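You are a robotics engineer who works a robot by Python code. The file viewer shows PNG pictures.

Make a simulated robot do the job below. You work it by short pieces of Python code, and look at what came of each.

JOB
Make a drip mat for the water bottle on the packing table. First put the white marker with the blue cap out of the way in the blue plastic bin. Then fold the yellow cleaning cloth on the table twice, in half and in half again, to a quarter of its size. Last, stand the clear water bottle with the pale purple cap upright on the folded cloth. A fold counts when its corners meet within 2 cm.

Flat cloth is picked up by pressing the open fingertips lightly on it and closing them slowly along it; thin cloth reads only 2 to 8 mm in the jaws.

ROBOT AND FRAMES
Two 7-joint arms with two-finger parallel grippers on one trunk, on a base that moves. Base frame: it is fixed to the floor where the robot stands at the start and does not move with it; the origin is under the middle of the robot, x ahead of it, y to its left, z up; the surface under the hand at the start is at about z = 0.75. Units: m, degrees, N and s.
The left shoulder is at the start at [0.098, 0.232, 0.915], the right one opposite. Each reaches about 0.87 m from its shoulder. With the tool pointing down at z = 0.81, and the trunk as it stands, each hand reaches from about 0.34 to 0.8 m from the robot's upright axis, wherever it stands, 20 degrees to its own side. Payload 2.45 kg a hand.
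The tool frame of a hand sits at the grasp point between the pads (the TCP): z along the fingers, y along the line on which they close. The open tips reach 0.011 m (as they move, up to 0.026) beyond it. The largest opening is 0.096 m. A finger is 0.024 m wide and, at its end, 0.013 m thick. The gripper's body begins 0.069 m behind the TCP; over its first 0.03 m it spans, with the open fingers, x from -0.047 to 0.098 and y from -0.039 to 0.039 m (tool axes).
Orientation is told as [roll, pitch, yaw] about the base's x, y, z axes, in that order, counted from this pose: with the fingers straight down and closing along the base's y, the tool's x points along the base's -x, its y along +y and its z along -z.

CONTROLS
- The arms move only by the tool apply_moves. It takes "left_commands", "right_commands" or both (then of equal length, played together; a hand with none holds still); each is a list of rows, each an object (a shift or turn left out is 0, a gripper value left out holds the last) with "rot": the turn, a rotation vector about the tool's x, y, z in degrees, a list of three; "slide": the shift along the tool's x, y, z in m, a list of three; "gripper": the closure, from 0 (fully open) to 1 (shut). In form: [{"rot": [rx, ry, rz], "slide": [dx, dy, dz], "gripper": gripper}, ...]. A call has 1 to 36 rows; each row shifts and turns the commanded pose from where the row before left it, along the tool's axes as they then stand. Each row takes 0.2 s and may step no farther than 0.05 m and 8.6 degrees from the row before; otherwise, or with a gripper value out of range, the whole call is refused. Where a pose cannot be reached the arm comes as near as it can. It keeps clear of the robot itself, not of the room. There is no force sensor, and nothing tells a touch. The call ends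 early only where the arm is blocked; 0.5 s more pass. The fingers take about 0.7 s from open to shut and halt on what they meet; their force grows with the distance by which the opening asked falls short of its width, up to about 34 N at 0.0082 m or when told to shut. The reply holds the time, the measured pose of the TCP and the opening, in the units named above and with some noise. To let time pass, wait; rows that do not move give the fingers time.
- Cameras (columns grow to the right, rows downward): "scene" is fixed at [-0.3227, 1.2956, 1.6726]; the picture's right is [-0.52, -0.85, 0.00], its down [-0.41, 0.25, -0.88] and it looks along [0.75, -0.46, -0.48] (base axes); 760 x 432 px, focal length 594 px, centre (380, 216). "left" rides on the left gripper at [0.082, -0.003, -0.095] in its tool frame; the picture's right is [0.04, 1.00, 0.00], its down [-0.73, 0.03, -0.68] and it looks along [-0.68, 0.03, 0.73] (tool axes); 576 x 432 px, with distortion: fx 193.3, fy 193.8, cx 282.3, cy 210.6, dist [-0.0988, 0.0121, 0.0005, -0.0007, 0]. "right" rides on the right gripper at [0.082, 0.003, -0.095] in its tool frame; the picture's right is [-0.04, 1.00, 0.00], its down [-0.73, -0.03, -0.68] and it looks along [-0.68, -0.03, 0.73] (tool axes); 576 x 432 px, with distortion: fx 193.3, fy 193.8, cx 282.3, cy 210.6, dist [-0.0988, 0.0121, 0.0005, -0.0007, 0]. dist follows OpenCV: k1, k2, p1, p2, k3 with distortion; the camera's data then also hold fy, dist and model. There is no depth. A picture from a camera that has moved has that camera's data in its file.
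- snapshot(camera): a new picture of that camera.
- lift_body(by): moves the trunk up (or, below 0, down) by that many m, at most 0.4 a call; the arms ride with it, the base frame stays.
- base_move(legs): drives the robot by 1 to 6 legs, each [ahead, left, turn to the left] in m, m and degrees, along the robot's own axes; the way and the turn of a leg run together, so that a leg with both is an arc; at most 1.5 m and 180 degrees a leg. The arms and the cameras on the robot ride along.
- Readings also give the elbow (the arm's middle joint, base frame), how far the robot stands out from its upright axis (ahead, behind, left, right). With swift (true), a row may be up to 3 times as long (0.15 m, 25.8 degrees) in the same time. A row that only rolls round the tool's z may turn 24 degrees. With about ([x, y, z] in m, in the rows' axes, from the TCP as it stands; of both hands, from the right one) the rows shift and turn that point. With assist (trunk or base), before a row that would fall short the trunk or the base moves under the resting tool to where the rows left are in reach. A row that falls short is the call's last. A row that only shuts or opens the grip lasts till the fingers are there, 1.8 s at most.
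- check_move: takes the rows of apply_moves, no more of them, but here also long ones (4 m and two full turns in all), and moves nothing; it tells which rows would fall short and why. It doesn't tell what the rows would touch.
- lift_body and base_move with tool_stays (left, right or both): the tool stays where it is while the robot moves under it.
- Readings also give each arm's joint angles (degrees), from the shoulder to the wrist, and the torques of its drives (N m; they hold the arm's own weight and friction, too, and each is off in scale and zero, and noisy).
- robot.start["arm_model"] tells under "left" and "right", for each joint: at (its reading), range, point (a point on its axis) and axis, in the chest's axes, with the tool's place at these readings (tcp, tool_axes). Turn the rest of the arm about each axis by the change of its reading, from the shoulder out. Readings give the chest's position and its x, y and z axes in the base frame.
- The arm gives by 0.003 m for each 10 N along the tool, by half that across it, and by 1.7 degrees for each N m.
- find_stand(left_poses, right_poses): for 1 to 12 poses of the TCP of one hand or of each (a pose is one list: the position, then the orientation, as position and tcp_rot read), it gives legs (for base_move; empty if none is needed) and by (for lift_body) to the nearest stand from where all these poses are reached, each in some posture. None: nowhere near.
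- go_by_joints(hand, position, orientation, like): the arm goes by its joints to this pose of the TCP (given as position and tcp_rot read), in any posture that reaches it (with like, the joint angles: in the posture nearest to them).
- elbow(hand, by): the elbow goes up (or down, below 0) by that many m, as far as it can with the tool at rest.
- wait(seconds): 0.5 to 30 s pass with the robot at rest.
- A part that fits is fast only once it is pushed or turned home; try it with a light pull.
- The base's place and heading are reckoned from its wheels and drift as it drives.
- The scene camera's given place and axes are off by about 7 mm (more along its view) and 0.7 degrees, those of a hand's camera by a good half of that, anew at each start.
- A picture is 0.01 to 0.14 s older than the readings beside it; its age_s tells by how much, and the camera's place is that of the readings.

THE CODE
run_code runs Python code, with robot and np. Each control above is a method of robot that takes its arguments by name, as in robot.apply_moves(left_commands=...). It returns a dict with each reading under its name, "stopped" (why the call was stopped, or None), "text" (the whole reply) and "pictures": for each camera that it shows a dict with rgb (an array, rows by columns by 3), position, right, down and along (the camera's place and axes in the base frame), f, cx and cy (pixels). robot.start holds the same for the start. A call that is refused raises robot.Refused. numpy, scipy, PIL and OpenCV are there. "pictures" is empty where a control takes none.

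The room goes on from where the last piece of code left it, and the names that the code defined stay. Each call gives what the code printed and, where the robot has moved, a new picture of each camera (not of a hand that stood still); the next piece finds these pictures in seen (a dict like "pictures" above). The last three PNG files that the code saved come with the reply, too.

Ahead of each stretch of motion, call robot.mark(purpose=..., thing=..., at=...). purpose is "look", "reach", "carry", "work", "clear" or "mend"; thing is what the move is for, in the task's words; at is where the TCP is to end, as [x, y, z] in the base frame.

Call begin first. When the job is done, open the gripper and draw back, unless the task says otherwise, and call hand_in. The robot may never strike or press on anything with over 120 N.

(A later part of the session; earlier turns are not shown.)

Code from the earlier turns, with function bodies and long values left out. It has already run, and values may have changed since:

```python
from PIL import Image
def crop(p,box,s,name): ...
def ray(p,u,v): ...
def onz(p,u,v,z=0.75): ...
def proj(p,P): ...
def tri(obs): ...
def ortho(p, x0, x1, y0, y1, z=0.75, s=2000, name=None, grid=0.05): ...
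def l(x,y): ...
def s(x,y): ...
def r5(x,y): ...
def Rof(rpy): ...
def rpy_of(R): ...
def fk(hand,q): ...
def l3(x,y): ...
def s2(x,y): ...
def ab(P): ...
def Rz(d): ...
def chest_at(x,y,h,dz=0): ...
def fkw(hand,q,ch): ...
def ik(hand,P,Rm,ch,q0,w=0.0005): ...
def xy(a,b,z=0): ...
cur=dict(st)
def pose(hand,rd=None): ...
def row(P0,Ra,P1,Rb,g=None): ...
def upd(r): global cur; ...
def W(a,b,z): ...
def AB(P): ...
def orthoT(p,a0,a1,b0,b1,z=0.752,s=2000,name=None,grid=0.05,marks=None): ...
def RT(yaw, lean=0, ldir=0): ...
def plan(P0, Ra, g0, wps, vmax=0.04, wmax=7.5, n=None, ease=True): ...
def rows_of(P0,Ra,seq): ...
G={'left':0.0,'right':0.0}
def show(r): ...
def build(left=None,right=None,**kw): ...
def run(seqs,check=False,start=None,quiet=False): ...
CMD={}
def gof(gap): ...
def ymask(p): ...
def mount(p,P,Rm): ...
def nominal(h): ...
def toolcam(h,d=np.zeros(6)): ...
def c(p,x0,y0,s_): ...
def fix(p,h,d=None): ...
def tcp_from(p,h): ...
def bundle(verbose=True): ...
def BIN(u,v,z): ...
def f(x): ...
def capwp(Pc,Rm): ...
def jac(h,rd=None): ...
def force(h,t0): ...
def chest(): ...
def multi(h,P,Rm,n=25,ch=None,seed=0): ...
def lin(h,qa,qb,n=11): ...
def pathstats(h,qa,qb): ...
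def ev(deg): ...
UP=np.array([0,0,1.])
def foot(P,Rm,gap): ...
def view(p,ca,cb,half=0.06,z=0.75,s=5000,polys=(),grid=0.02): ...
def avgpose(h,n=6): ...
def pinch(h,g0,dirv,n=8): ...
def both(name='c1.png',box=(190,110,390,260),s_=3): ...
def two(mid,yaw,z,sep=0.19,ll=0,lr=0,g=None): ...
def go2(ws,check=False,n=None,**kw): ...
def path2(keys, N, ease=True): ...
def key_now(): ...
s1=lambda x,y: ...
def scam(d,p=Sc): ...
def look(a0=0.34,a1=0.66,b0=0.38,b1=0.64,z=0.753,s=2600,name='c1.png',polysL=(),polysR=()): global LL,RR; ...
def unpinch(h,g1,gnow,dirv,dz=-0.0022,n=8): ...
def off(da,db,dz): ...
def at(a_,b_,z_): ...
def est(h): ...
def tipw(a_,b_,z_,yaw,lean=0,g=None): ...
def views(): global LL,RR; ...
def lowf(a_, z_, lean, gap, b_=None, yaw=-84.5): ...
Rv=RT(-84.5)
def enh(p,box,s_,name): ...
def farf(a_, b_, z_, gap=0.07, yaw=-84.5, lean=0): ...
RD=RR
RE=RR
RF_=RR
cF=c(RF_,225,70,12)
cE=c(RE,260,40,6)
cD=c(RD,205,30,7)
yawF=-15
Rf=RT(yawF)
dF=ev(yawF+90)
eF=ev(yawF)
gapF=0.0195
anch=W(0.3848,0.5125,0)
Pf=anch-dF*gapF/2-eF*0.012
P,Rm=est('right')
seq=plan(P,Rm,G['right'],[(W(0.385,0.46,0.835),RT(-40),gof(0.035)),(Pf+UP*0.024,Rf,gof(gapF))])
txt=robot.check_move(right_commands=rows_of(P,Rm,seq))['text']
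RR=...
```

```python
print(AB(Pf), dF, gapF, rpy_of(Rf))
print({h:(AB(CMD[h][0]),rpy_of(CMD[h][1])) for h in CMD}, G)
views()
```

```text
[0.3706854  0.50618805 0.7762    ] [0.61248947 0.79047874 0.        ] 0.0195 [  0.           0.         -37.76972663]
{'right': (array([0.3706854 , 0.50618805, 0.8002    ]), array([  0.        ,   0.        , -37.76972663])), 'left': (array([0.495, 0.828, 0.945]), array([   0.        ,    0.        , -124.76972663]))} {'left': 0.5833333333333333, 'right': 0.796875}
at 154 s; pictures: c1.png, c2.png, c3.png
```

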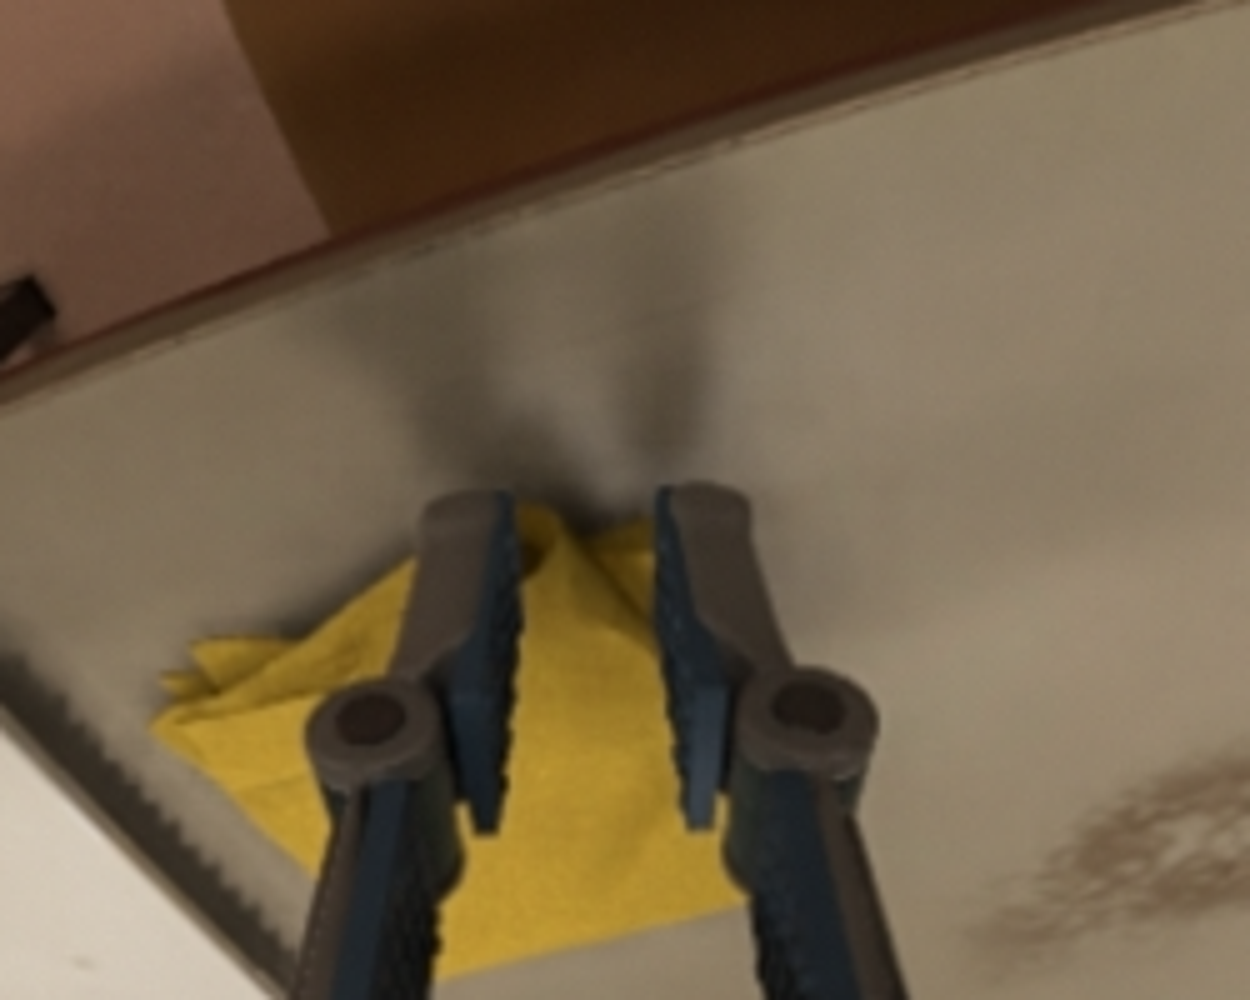

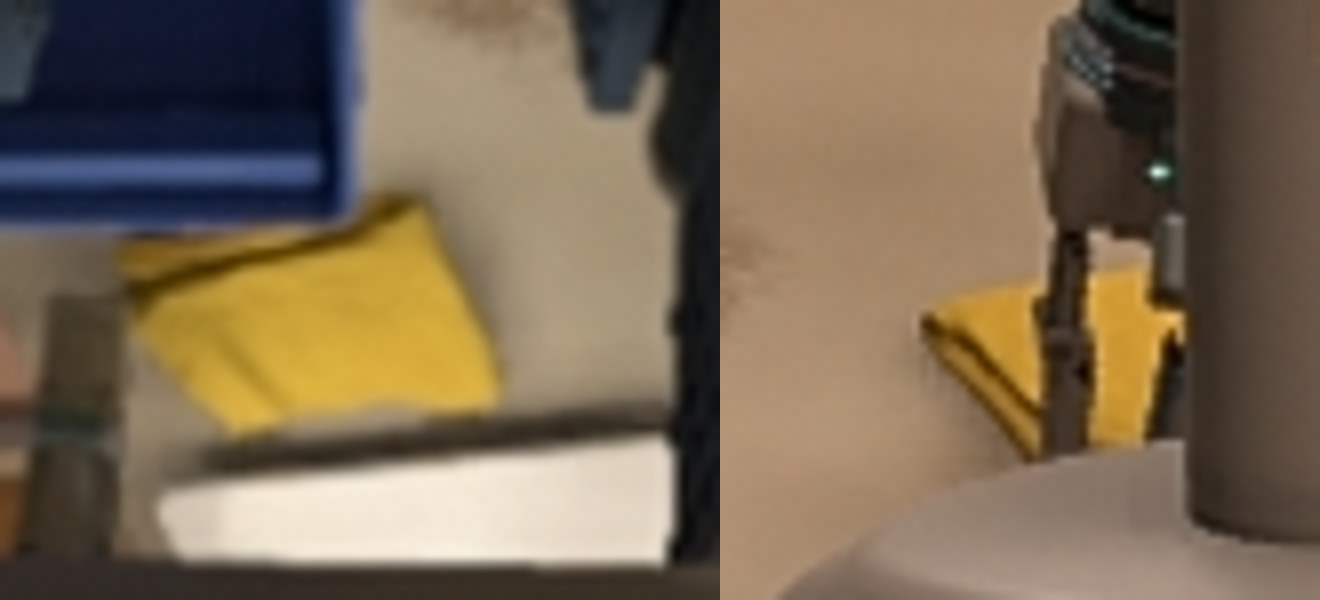

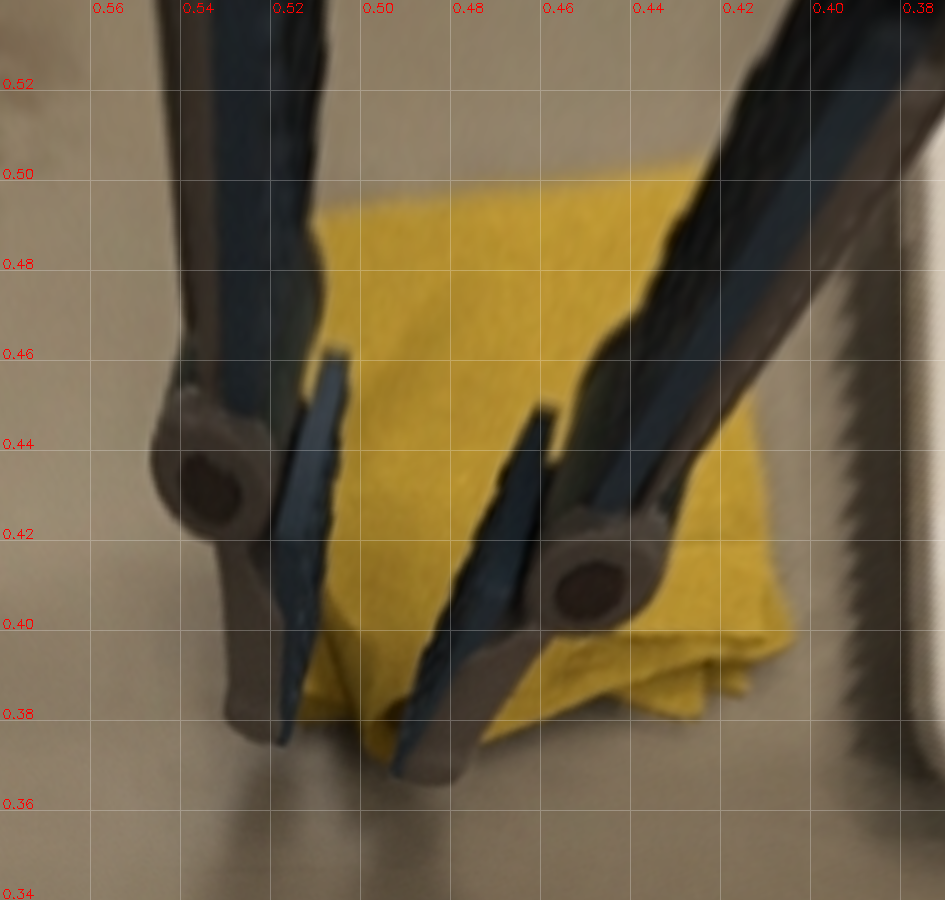

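```python
Pf2=W(0.3717,0.5062,0.7762)
tq0=np.array(cur['right_joint torques'])
robot.mark(purpose="work",thing="yellow cleaning cloth",at=[float(x) for x in Pf2])
P0,R0=CMD['right']
sq={'right':plan(P0,R0,G['right'],[(Pf2,Rf,gof(gapF))],vmax=0.008)}
run(sq,check=True,start={'right':CMD['right']})
r=run(sq,start={'right':CMD['right']})
print(force('right',tq0), AB(est('right')[0]))
views()
```

```text
6 rows: every row is in reach
t 155.3 stopped None
left [0.4965 0.8261 0.9457] [0.0, 0.0, -124.9] gap 0.04 q [143.4, 38.1, -95.1, 86.4, 113.6, -105.4, -51.8] elb [0.28 1.04 1.06]
right [0.3707 0.5046 0.779 ] [0.0, -0.3, -37.7] gap 0.0195 q [131.5, 39.5, -97.5, 124.3, -75.7, 85.7, -81.8] elb [0.3  0.19 1.  ]
chest [0.2534, 0.5676, 0.92]
(array([ 0.3,  2.1, -4.9]), array([-1.5, -1.2, -1.2,  0.2, -0. ,  0. ,  0.1])) [0.37006851 0.5042864  0.7789464 ]
at 155 s; pictures: scene, right, c1.png, c2.png, c3.png
```

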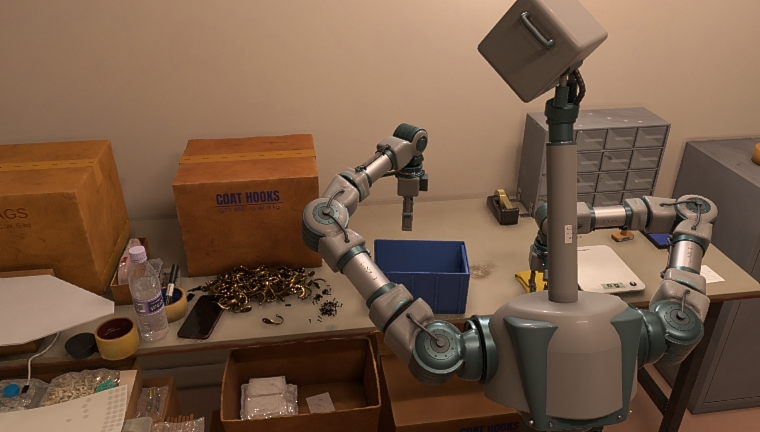

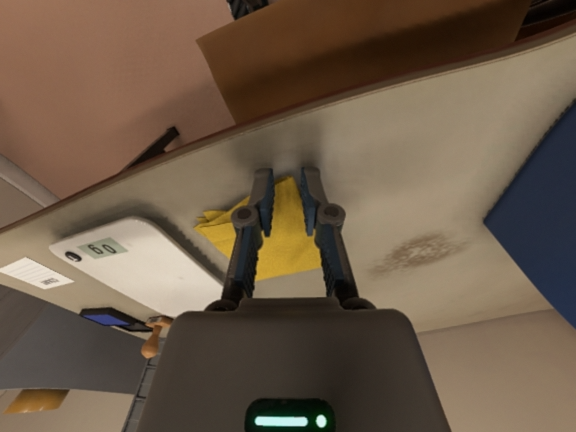

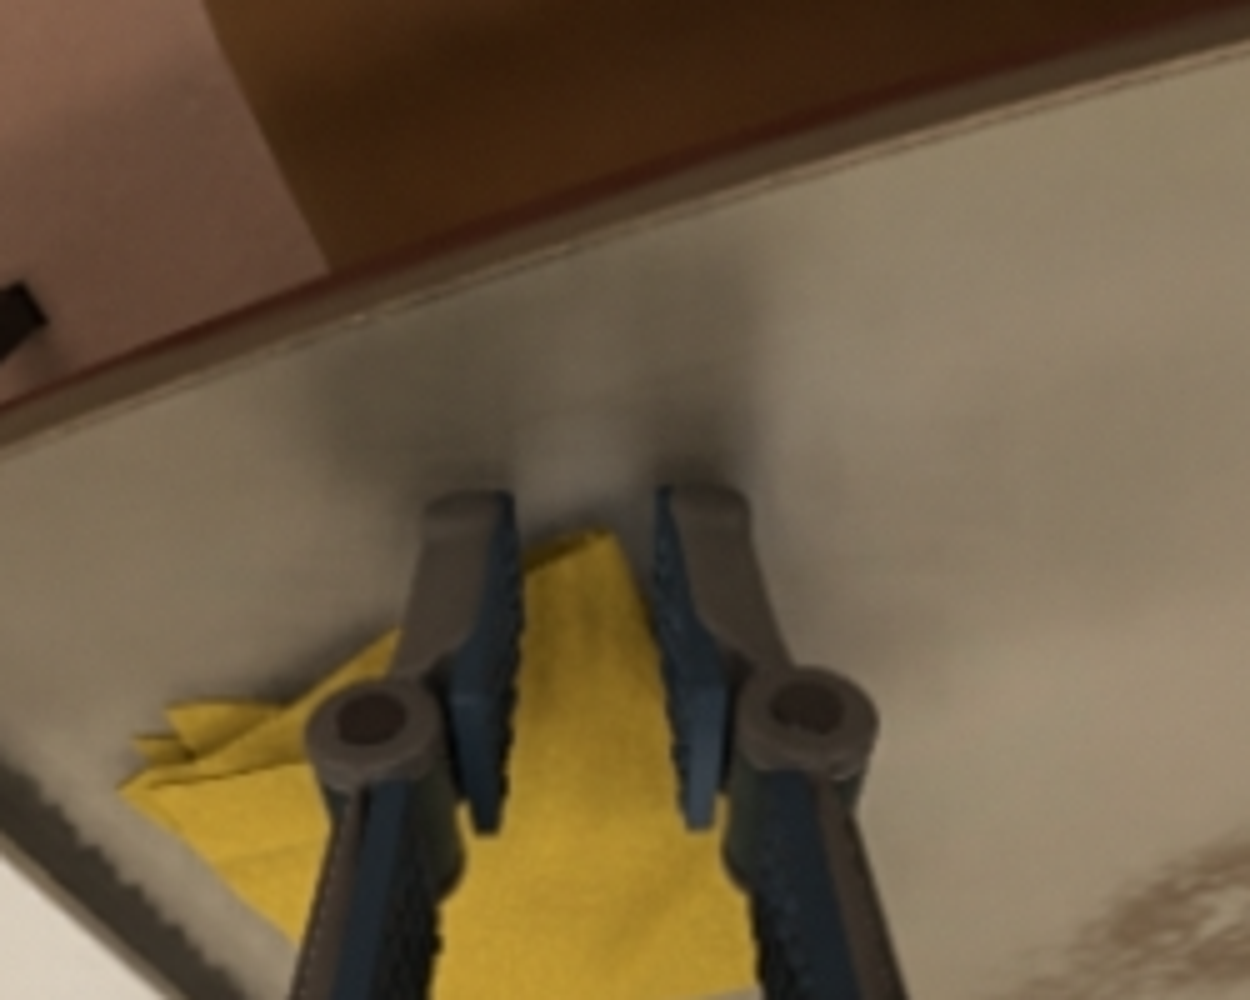

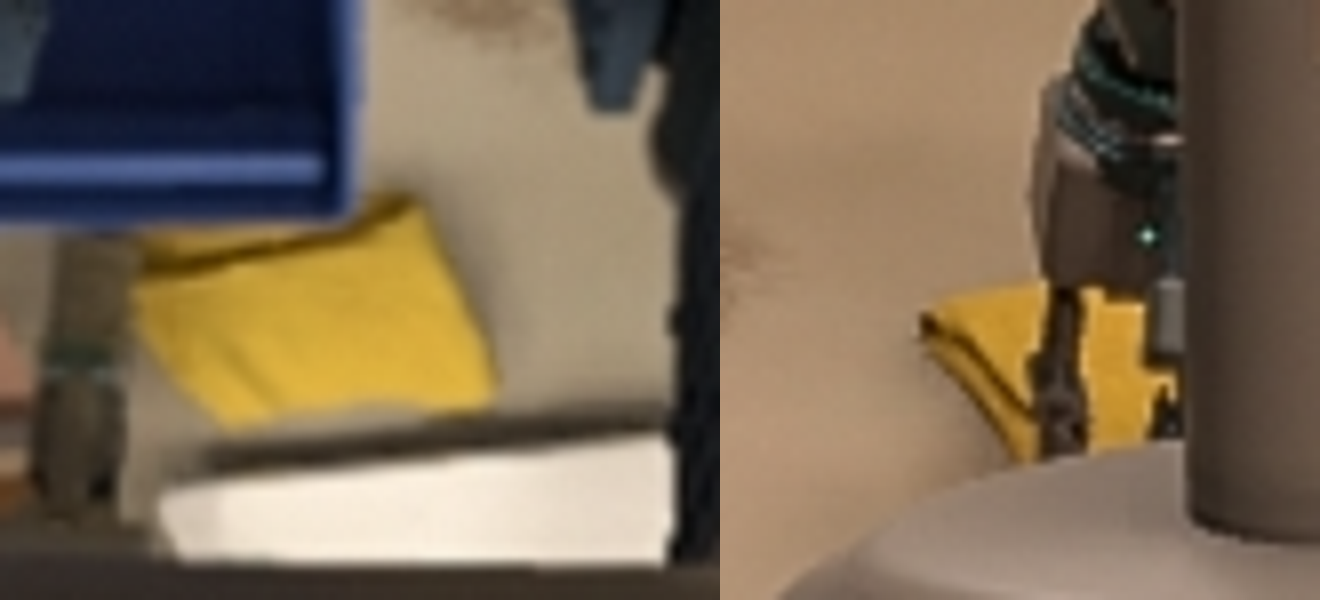

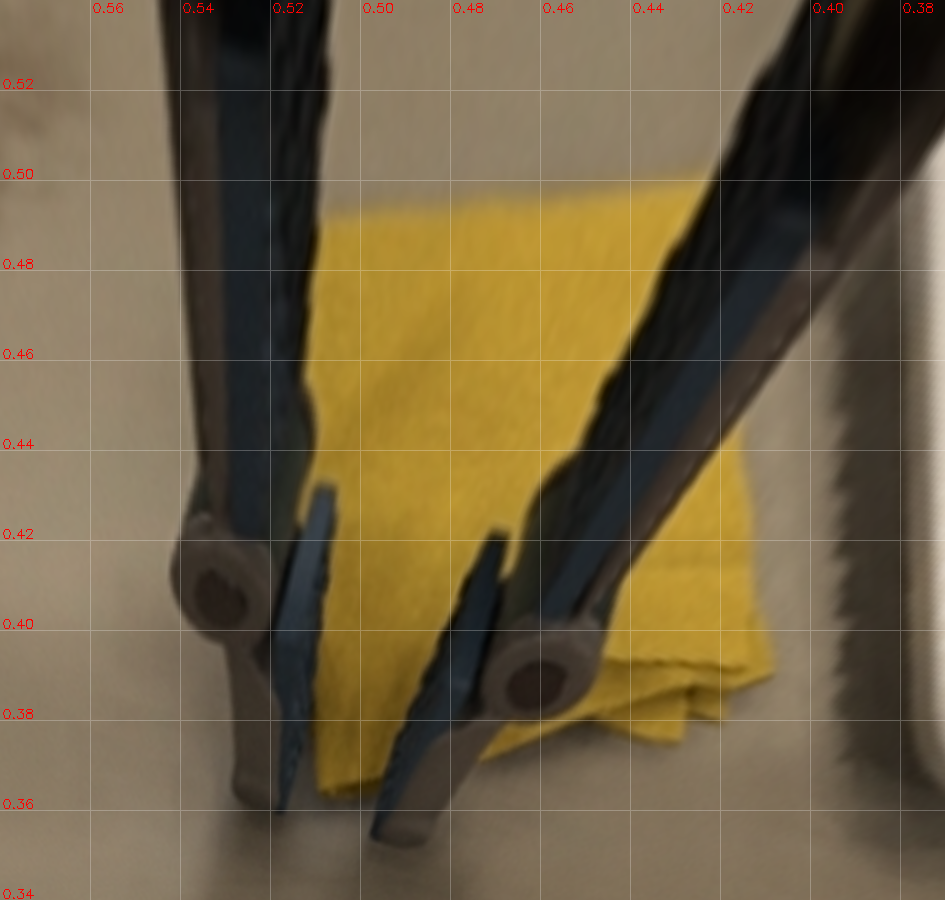

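```python
P0,R0=CMD['right']
seq=[]
gaps=[0.016,0.016,0.0125,0.0125,0.009,0.009,0.009]
for g in gaps:
    seq.append((P0+dF*(gapF-g)/2,Rf,gof(g)))
robot.mark(purpose="work",thing="yellow cleaning cloth",at=[float(x) for x in seq[-1][0]])
run({'right':seq},check=True,start={'right':CMD['right']})
r=run({'right':seq},start={'right':CMD['right']})
print(force('right',tq0), AB(est('right')[0]))
views()
```

```text
7 rows: every row is in reach
t 156.7 stopped None
left [0.4958 0.8275 0.9462] [-0.1, 0.0, -124.9] gap 0.04 q [143.4, 38.1, -95.1, 86.3, 113.6, -105.5, -51.8] elb [0.28 1.04 1.06]
right [0.3716 0.5107 0.7787] [0.0, -0.1, -37.7] gap 0.0083 q [132.0, 38.5, -98.0, 123.7, -75.2, 85.2, -81.7] elb [0.3  0.2  1.01]
chest [0.2538, 0.5668, 0.9189]
(array([ 0.2,  2.5, -3.9]), array([-1.1, -1. , -0.9,  0.2,  0.1, -0.4, -0. ])) [0.37170887 0.51020425 0.77843152]
at 157 s; pictures: scene, right, c1.png, c2.png, c3.png
```

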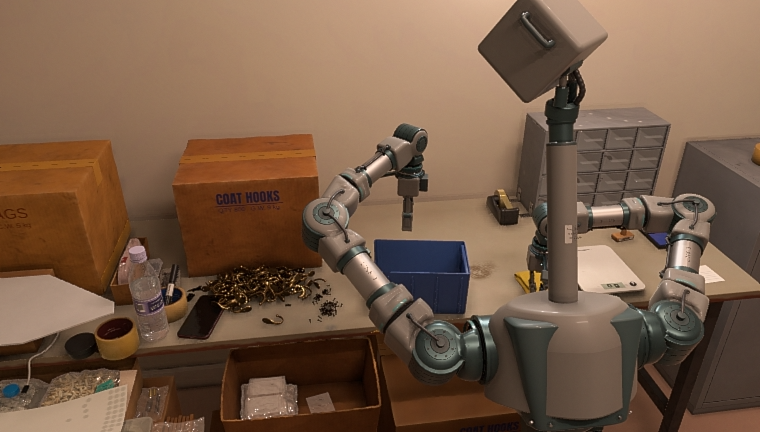

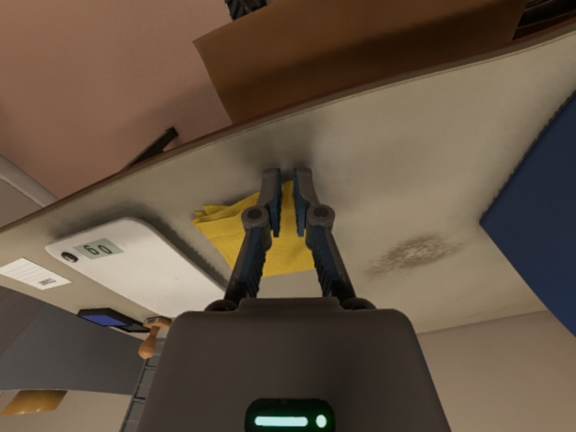

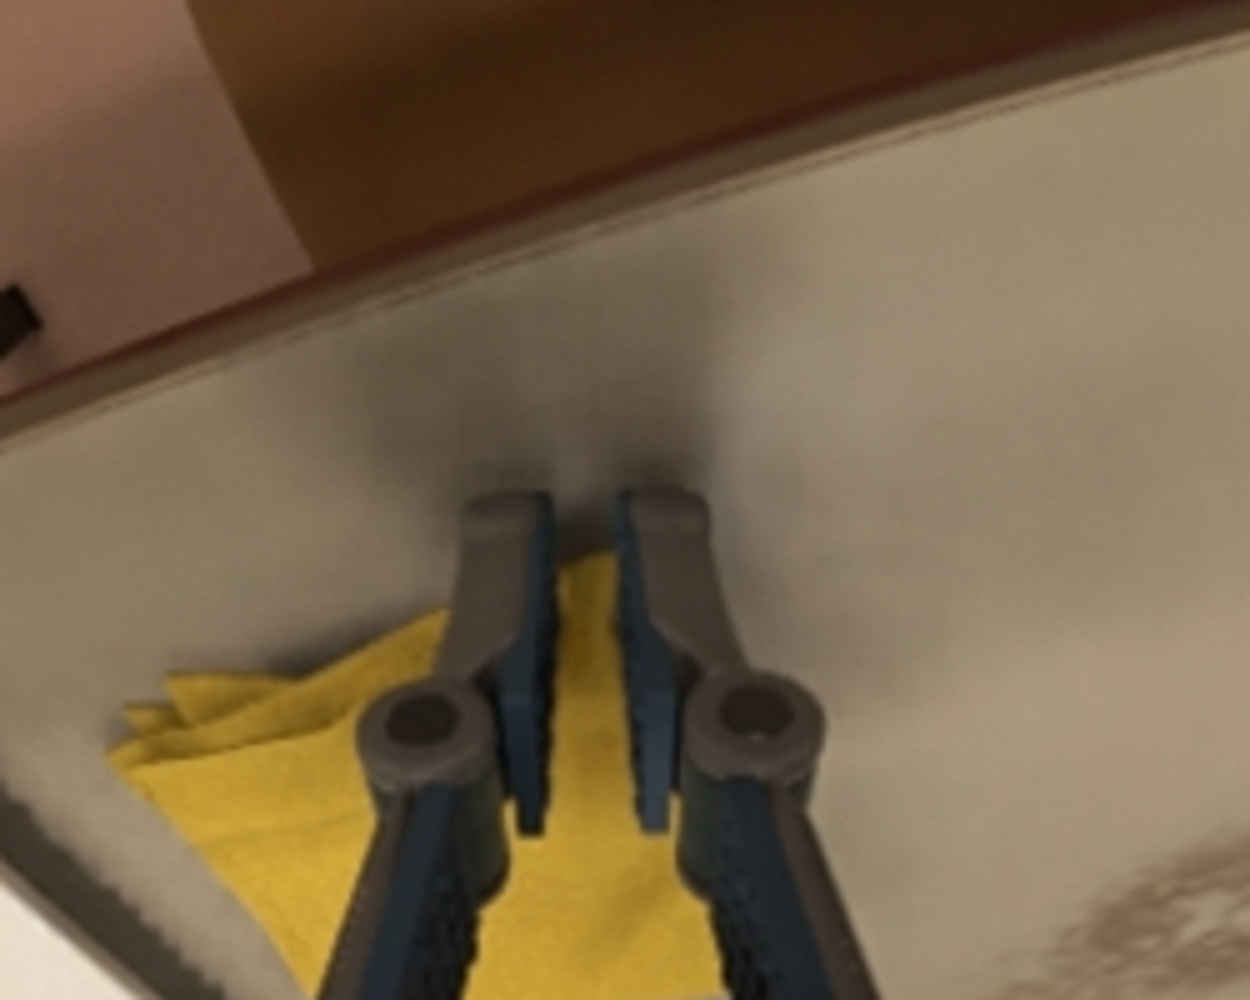

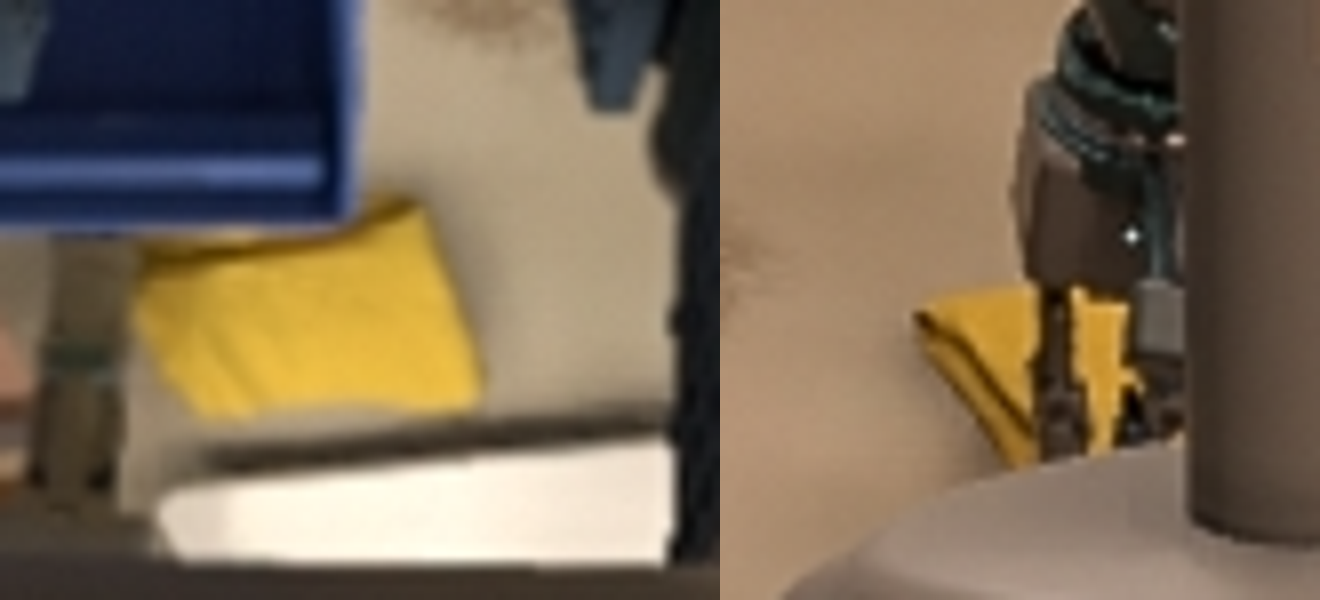

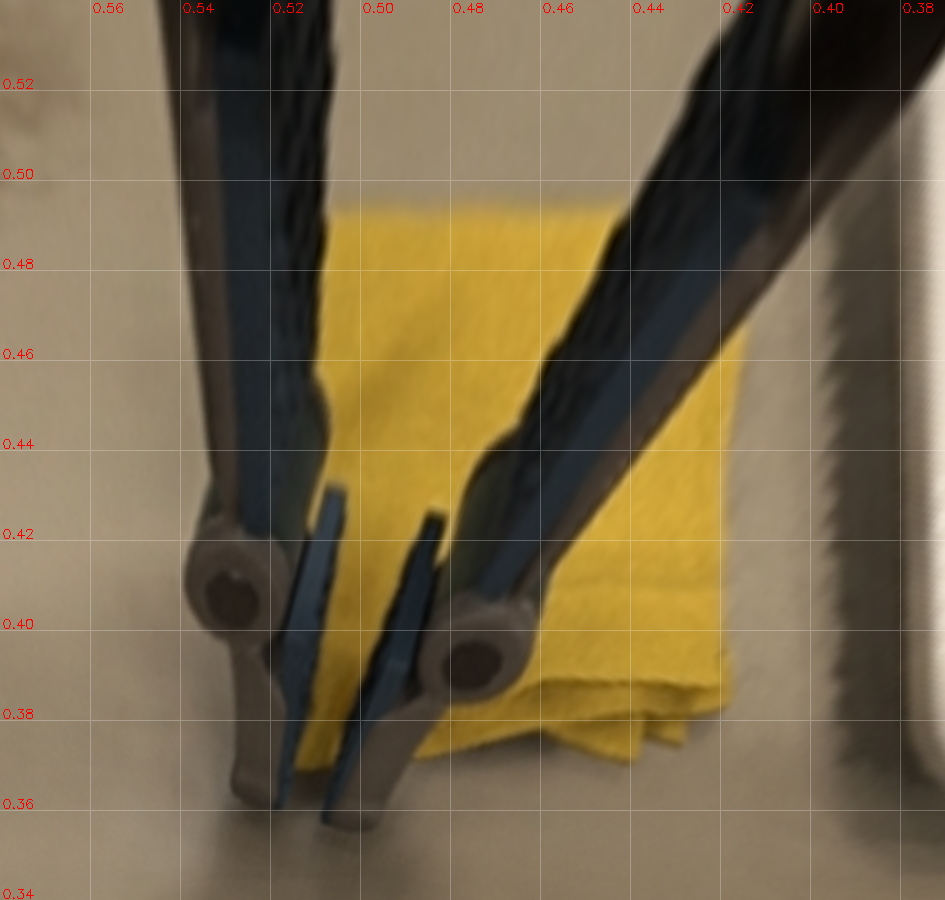

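```python
P0,R0=CMD['right']
p=AB(P0)
wps=[(W(p[0],p[1],0.783),Rf,gof(0.009)),(W(p[0],p[1],0.795),Rf,gof(0.016)),(W(0.385,0.485,0.822),RT(-5),gof(0.035)),(W(0.395,0.455,0.825),RT(10),gof(0.05))]
robot.mark(purpose="clear",thing="yellow cleaning cloth",at=[float(x) for x in wps[-1][0]])
seq=[(W(p[0],p[1],0.779),Rf,gof(0.009)),(W(p[0],p[1],0.783),Rf,gof(0.009))]+plan(wps[0][0],Rf,gof(0.009),wps[1:],vmax=0.02,wmax=6)
run({'right':seq},check=True,start={'right':CMD['right']})
r=run({'right':seq},start={'right':CMD['right']})
views()
```

```text
12 rows: every row is in reach
t 160.2 stopped None
left [0.4959 0.8271 0.9466] [0.0, 0.1, -124.9] gap 0.04 q [142.8, 38.1, -95.4, 86.5, 113.5, -105.1, -51.9] elb [0.28 1.04 1.07]
right [0.3934 0.4531 0.825 ] [0.3, -0.1, -50.4] gap 0.0517 q [135.8, 46.8, -96.8, 119.9, -71.0, 90.8, -80.0] elb [0.27 0.16 1.02]
chest [0.2543, 0.5672, 0.9227]
at 160 s; pictures: scene, right, c1.png, c2.png, c3.png
```

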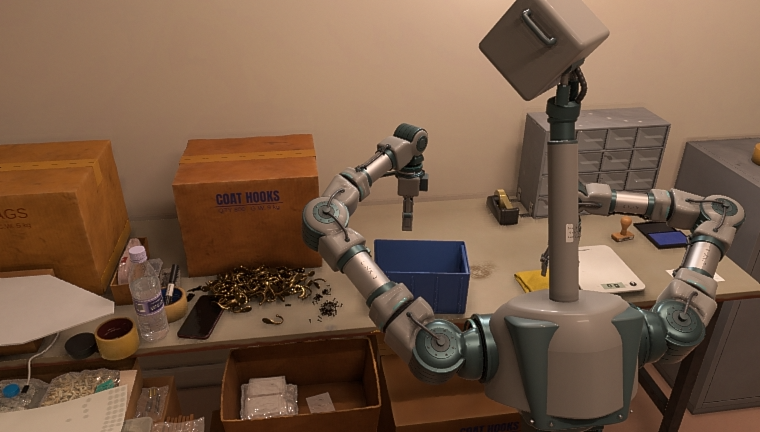

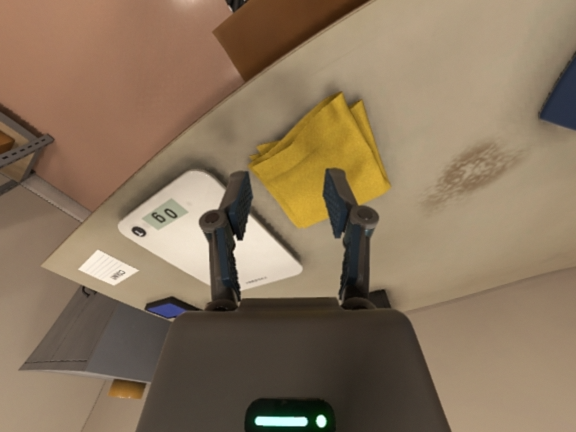

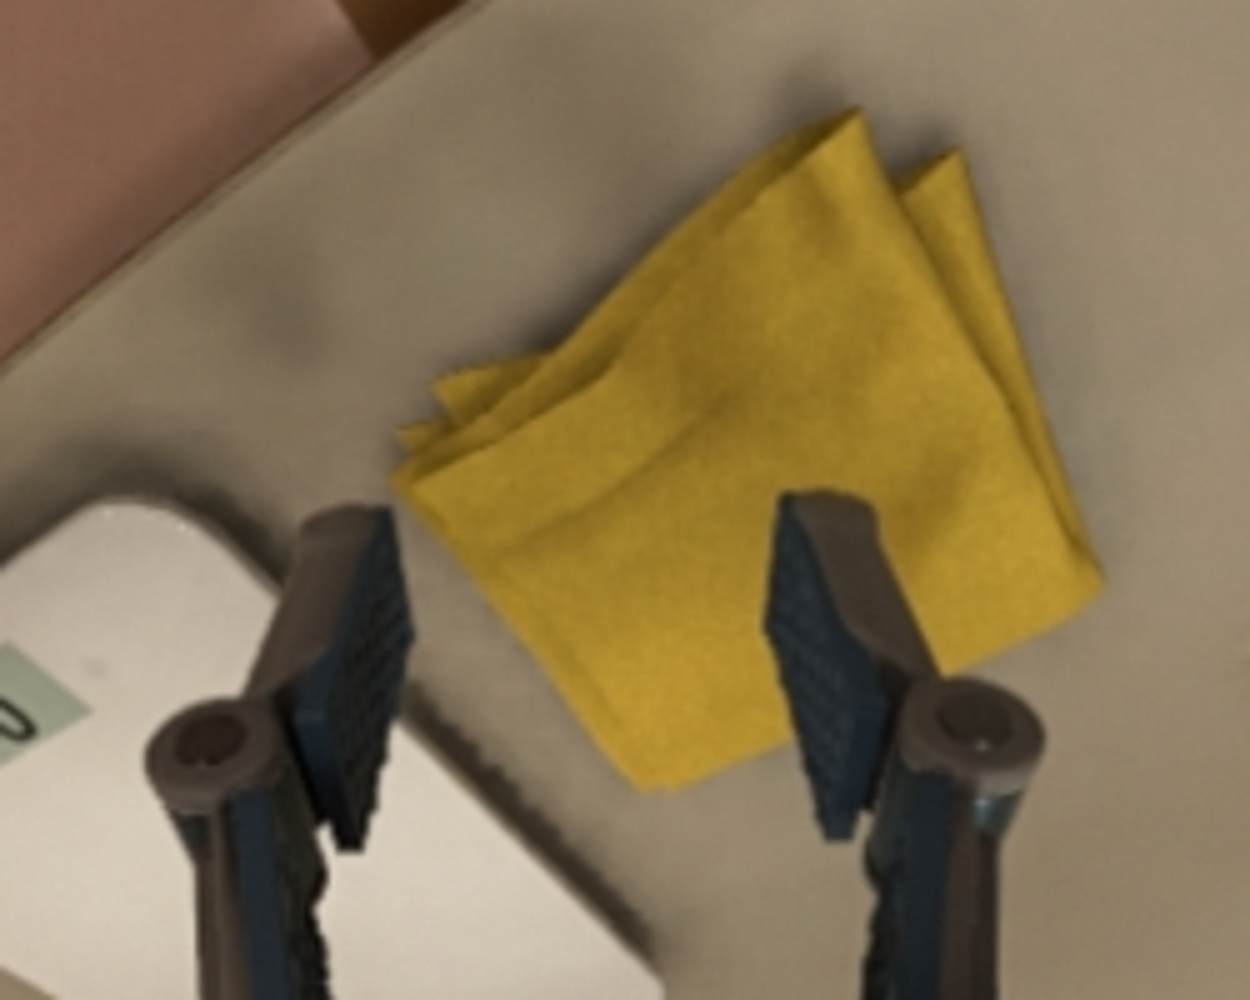

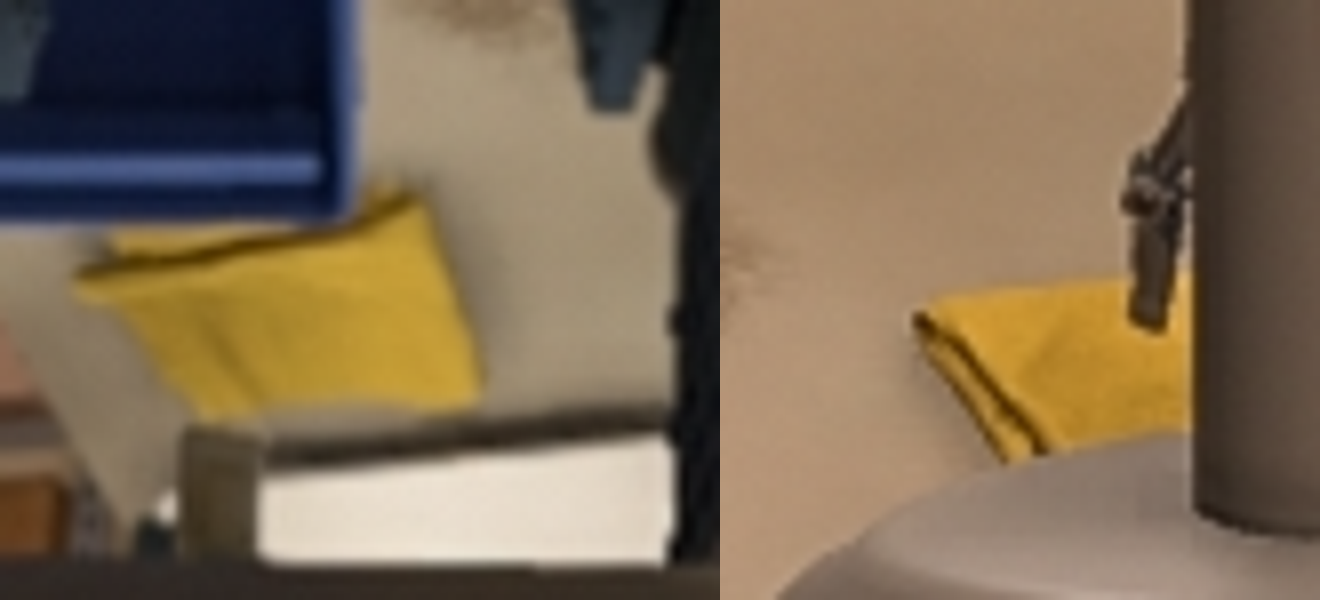

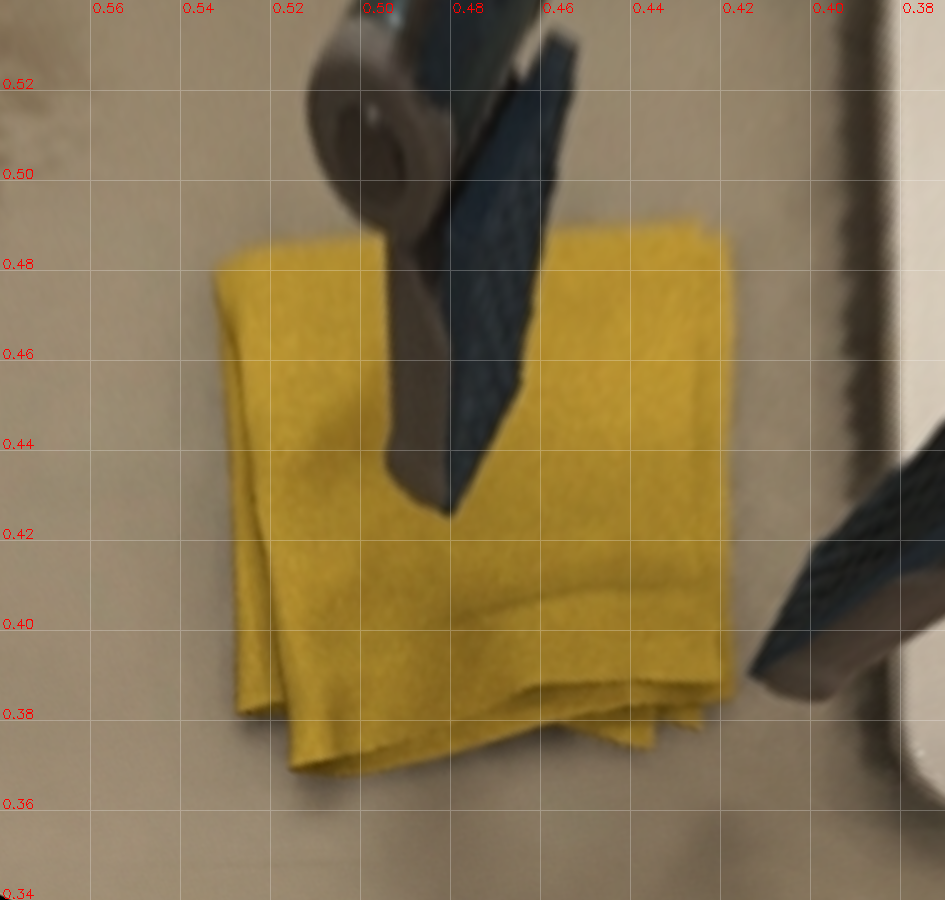

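```python
print(r['text'][:1500])
print(rpy_of(RT(10)),rpy_of(RT(-5)),rpy_of(RT(-15)),rpy_of(CMD['right'][1]))
print([rpy_of(s[1]).round(1)[2] for s in seq])
for row in rows_of(P0,R0,seq): print(row)
print(rpy_of(R0))
```

```text
t: 160.2
left_position: [0.7774, 0.5707, 0.9466]
left_tcp_rot: [0.0, 0.1, -124.9]
left_finger_gap: 0.04
left_joint angles: [142.8, 38.1, -95.4, 86.5, 113.5, -105.1, -51.9]
left_joint torques: [16.95, -3.25, 8.01, -2.78, -0.03, -0.01, 0.08]
left_elbow: [0.6595, 0.8526, 1.0653]
right_position: [0.5381, 0.2655, 0.825]
right_tcp_rot: [0.3, -0.1, -50.4]
right_finger_gap: 0.0517
right_joint angles: [135.8, 46.8, -96.8, 119.9, -71.0, 90.8, -80.0]
right_joint torques: [19.99, -1.42, 9.55, -1.35, 0.03, -0.19, 0.15]
right_elbow: [0.3065, 0.0445, 1.0186]
right joints allow a turn about the tool's z of: [260.0, -90.0]
trunk travel left (down, up): [-0.09, 0.477]
robot x, y, heading: [0.1748, 0.601, -22.7]
stands out: [0.62, 0.309, 0.492, 0.53]
chest position: [0.2543, 0.5672, 0.9227]
chest axes: [[0.8538, -0.3579, -0.378], [0.3866, 0.9222, 0.0], [0.3486, -0.1461, 0.9258]]
[  0.           0.         -12.76972663] [  0.           0.         -27.76972663] [  0.           0.         -37.76972663] [  0.           0.         -12.76972663]
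[np.float64(0.0), np.float64(0.0), np.float64(0.0), np.float64(-3.7), np.float64(-9.2), np.float64(-14.8), np.float64(-20.4), np.float64(-26.0), np.float64(-23.9), np.float64(-18.4), np.float64(-14.4), np.float64(-12.8)]
{'slide': [-8.776077017401095e-17, 6.799999163634317e-17, -0.0028000000000000247], 'rot': [0.0, 0.0, 0.0], 'gripper': 0.90625}
{'slide': [0.0, 0.0, -0.0040000000000000036], 'rot': [0.0, 0.0, 0.0], 'gripper': 0.90625}
{'slide': [0.0, 0.0, -0.009279427345841973], 'rot': [0.0, 0.0, 0.0], 'gripper': 0.8553294292104611}
{'slide': [-0.0005117028472020462, -0.0005792499604002395, -0.008711787329428566], 'rot': [0.0, 0.0, 3.6627282680393782], 'gripper': 0.8072288282634853}
{'slide': [-0.0026424496463072, -0.002668215169941569, -0.0075685354125649695], 'rot': [0.0, 0.0, 5.586714052337995], 'gripper': 0.767411950070358}
{'slide': [-0.004645282547837746, -0.003940880264694639, -0.005815125757793972], 'rot': [0.0, 0.0, 5.586714052337977], 'gripper': 0.7275950718772306}
{'slide': [-0.006142890531772772, -0.004394917848016122, -0.004223163591321577], 'rot': [0.0, 0.0, 5.586714052337987], 'gripper': 0.6877781936841032}
{'slide': [-0.0069616406707991695, -0.00422286994562129, -0.0027926489131478993], 'rot': [0.0, 0.0, 5.586714052338003], 'gripper': 0.6479613154909758}
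{'slide': [-0.007857075493741948, -0.0042008594035758354, -0.0017564665013138914], 'rot': [0.0, 0.0, -2.0664297383100605], 'gripper': 0.5955565427570414}
{'slide': [-0.009909951790139471, -0.006359445934471985, -0.0013209277892766158], 'rot': [0.0, 0.0, -5.586714052337982], 'gripper': 0.537361604711854}
{'slide': [-0.007262042155482079, -0.005883283658925666, -0.0004797163144262263], 'rot': [0.0, 0.0, -3.9106998366365904], 'gripper': 0.4966251480802229}
{'slide': [-0.0030305527806371102, -0.002827398542064076, -5.2201044884236936e-05], 'rot': [0.0, 0.0, -1.6760142157014044], 'gripper': 0.47916666666666663}
[0. 0. 0.]
at 160 s; pictures: none, as the robot has not moved
```

```python
R0=np.diag([-1.,1,-1])
print(rpy_of(pose('right')[1]), rpy_of(Rf), rpy_of(CMD['right'][1]), rpy_of(CMD['left'][1]))
RRa=fix(robot.snapshot(camera='right')['pictures']['right'],'right')
ims=[robot.snapshot(camera='right')['pictures']['right']['rgb'].astype(float) for _ in range(8)]
RRa['rgb']=np.mean(ims,0).round().astype(np.uint8)
crop(RRa,(240,130,290,175),20,'c1.png')
crop(RRa,(315,82,375,127),20,'c2.png')
print(AB(RRa['position']))
```

```text
[  0.3  -0.1 -50.4] [  0.           0.         -37.76972663] [  0.           0.         -50.53945327] [   0.            0.         -124.76972663]
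[0.32179258 0.49148153 0.91564709]
at 160 s; pictures: c1.png, c2.png
```

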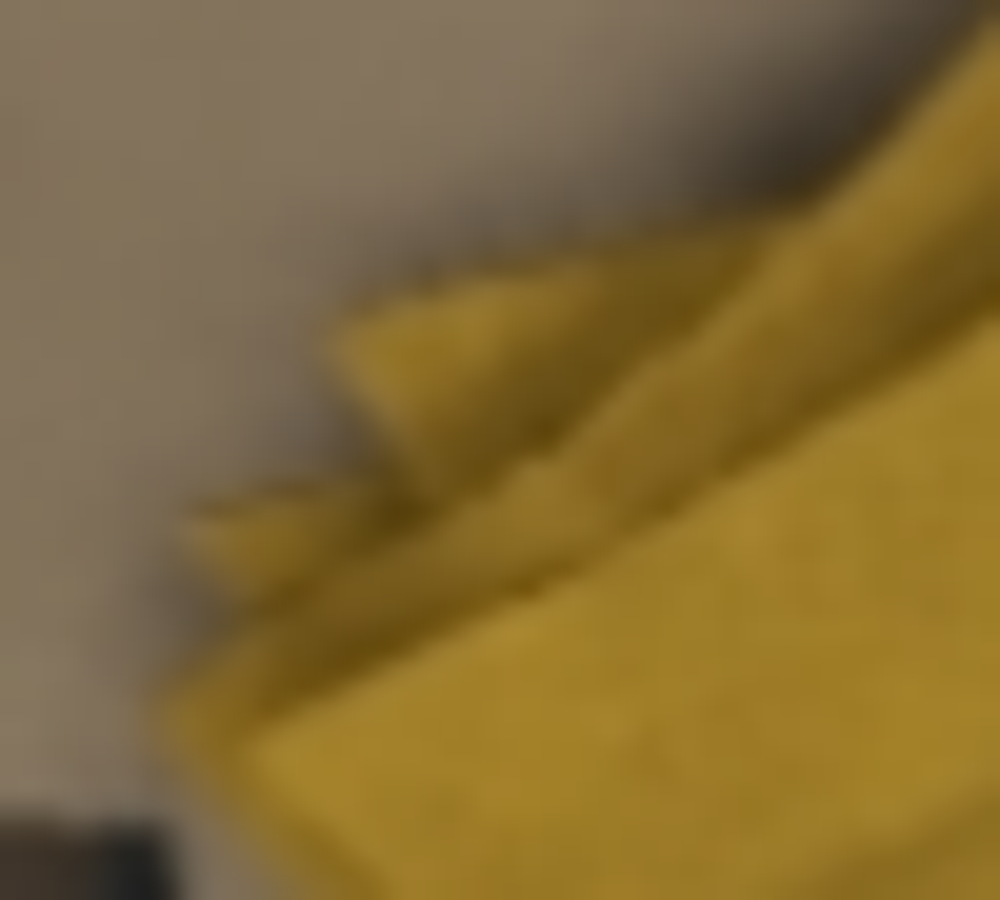

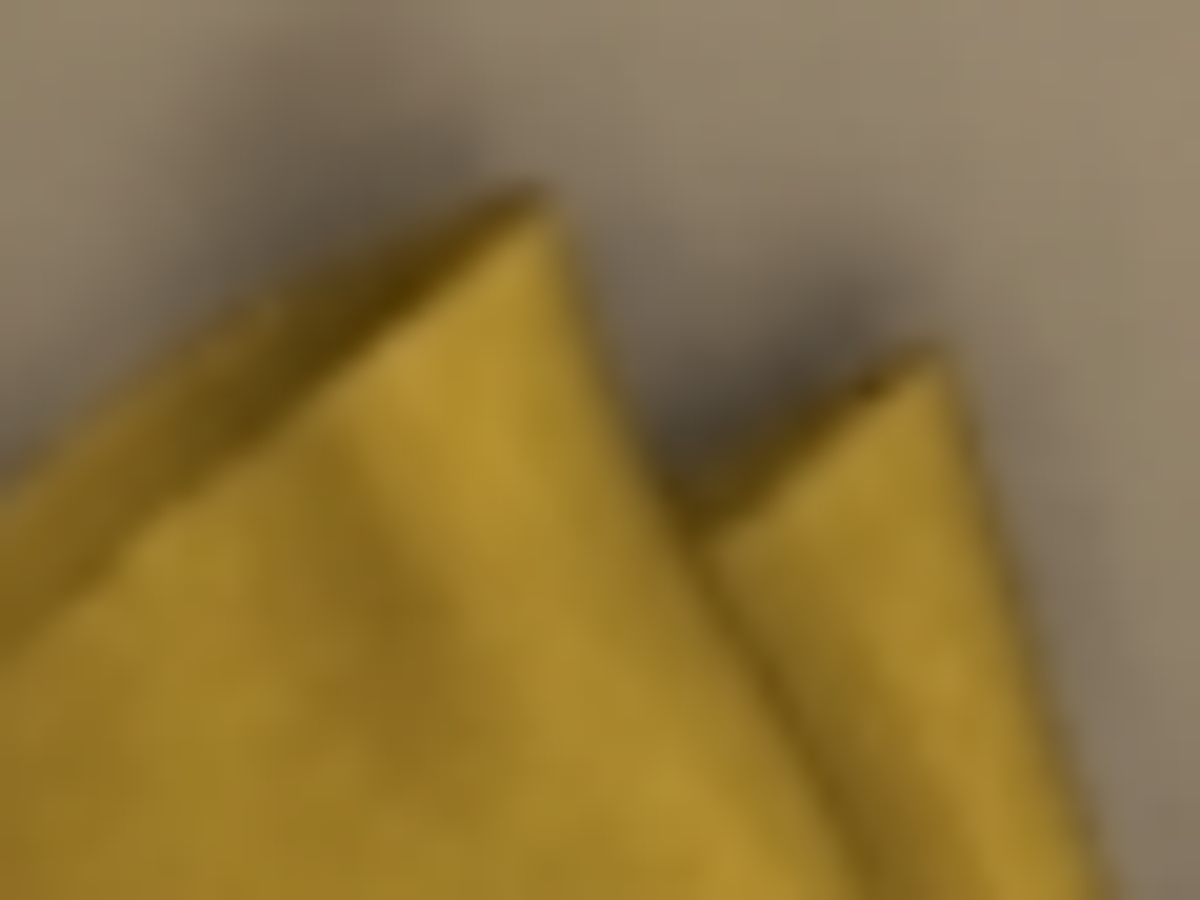

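```python
f1=c(RRa,240,130,20); f2=c(RRa,315,82,20)
pts={'T':(f1(318,335),0.7485),'B':(f1(170,520),0.748),'C3':(f1(140,705),0.752),'C4':(f1(235,745),0.758),'KU':(f2(550,185),0.758),'KL':(f2(942,340),0.751)}
X={k:AB(onz(*o,z=z)) for k,(o,z) in pts.items()}
for k in X: print(k,X[k].round(4))
import itertools
for a_,b_ in list(itertools.combinations(['T','B','C3','C4'],2))+[('KU','KL')]:
    print(a_,b_,round(np.linalg.norm(X[a_]-X[b_])*100,2),round(np.linalg.norm((X[a_]-X[b_])[:2])*100,2))
LLa=fix(robot.snapshot(camera='left')['pictures']['left'],'left')
LLa['rgb']=np.mean([robot.snapshot(camera='left')['pictures']['left']['rgb'].astype(float) for _ in range(8)],0).round().astype(np.uint8)
crop(LLa,(245,235,315,285),16,'c1.png')
crop(LLa,(0,0,576,432),2,'c2.png')
print(AB(LLa['position']))
```

```text
T [0.3756 0.4325 0.7485]
B [0.3798 0.4209 0.748 ]
C3 [0.3855 0.4156 0.752 ]
C4 [0.3871 0.4209 0.758 ]
KU [0.3681 0.5157 0.758 ]
KL [0.3828 0.5287 0.751 ]
T B 1.23 1.23
T C3 1.99 1.96
T C4 1.89 1.63
B C3 0.88 0.78
B C4 1.24 0.73
C3 C4 0.82 0.56
KU KL 2.08 1.96
[0.50869682 0.90393547 1.03992789]
at 160 s; pictures: c1.png, c2.png
```

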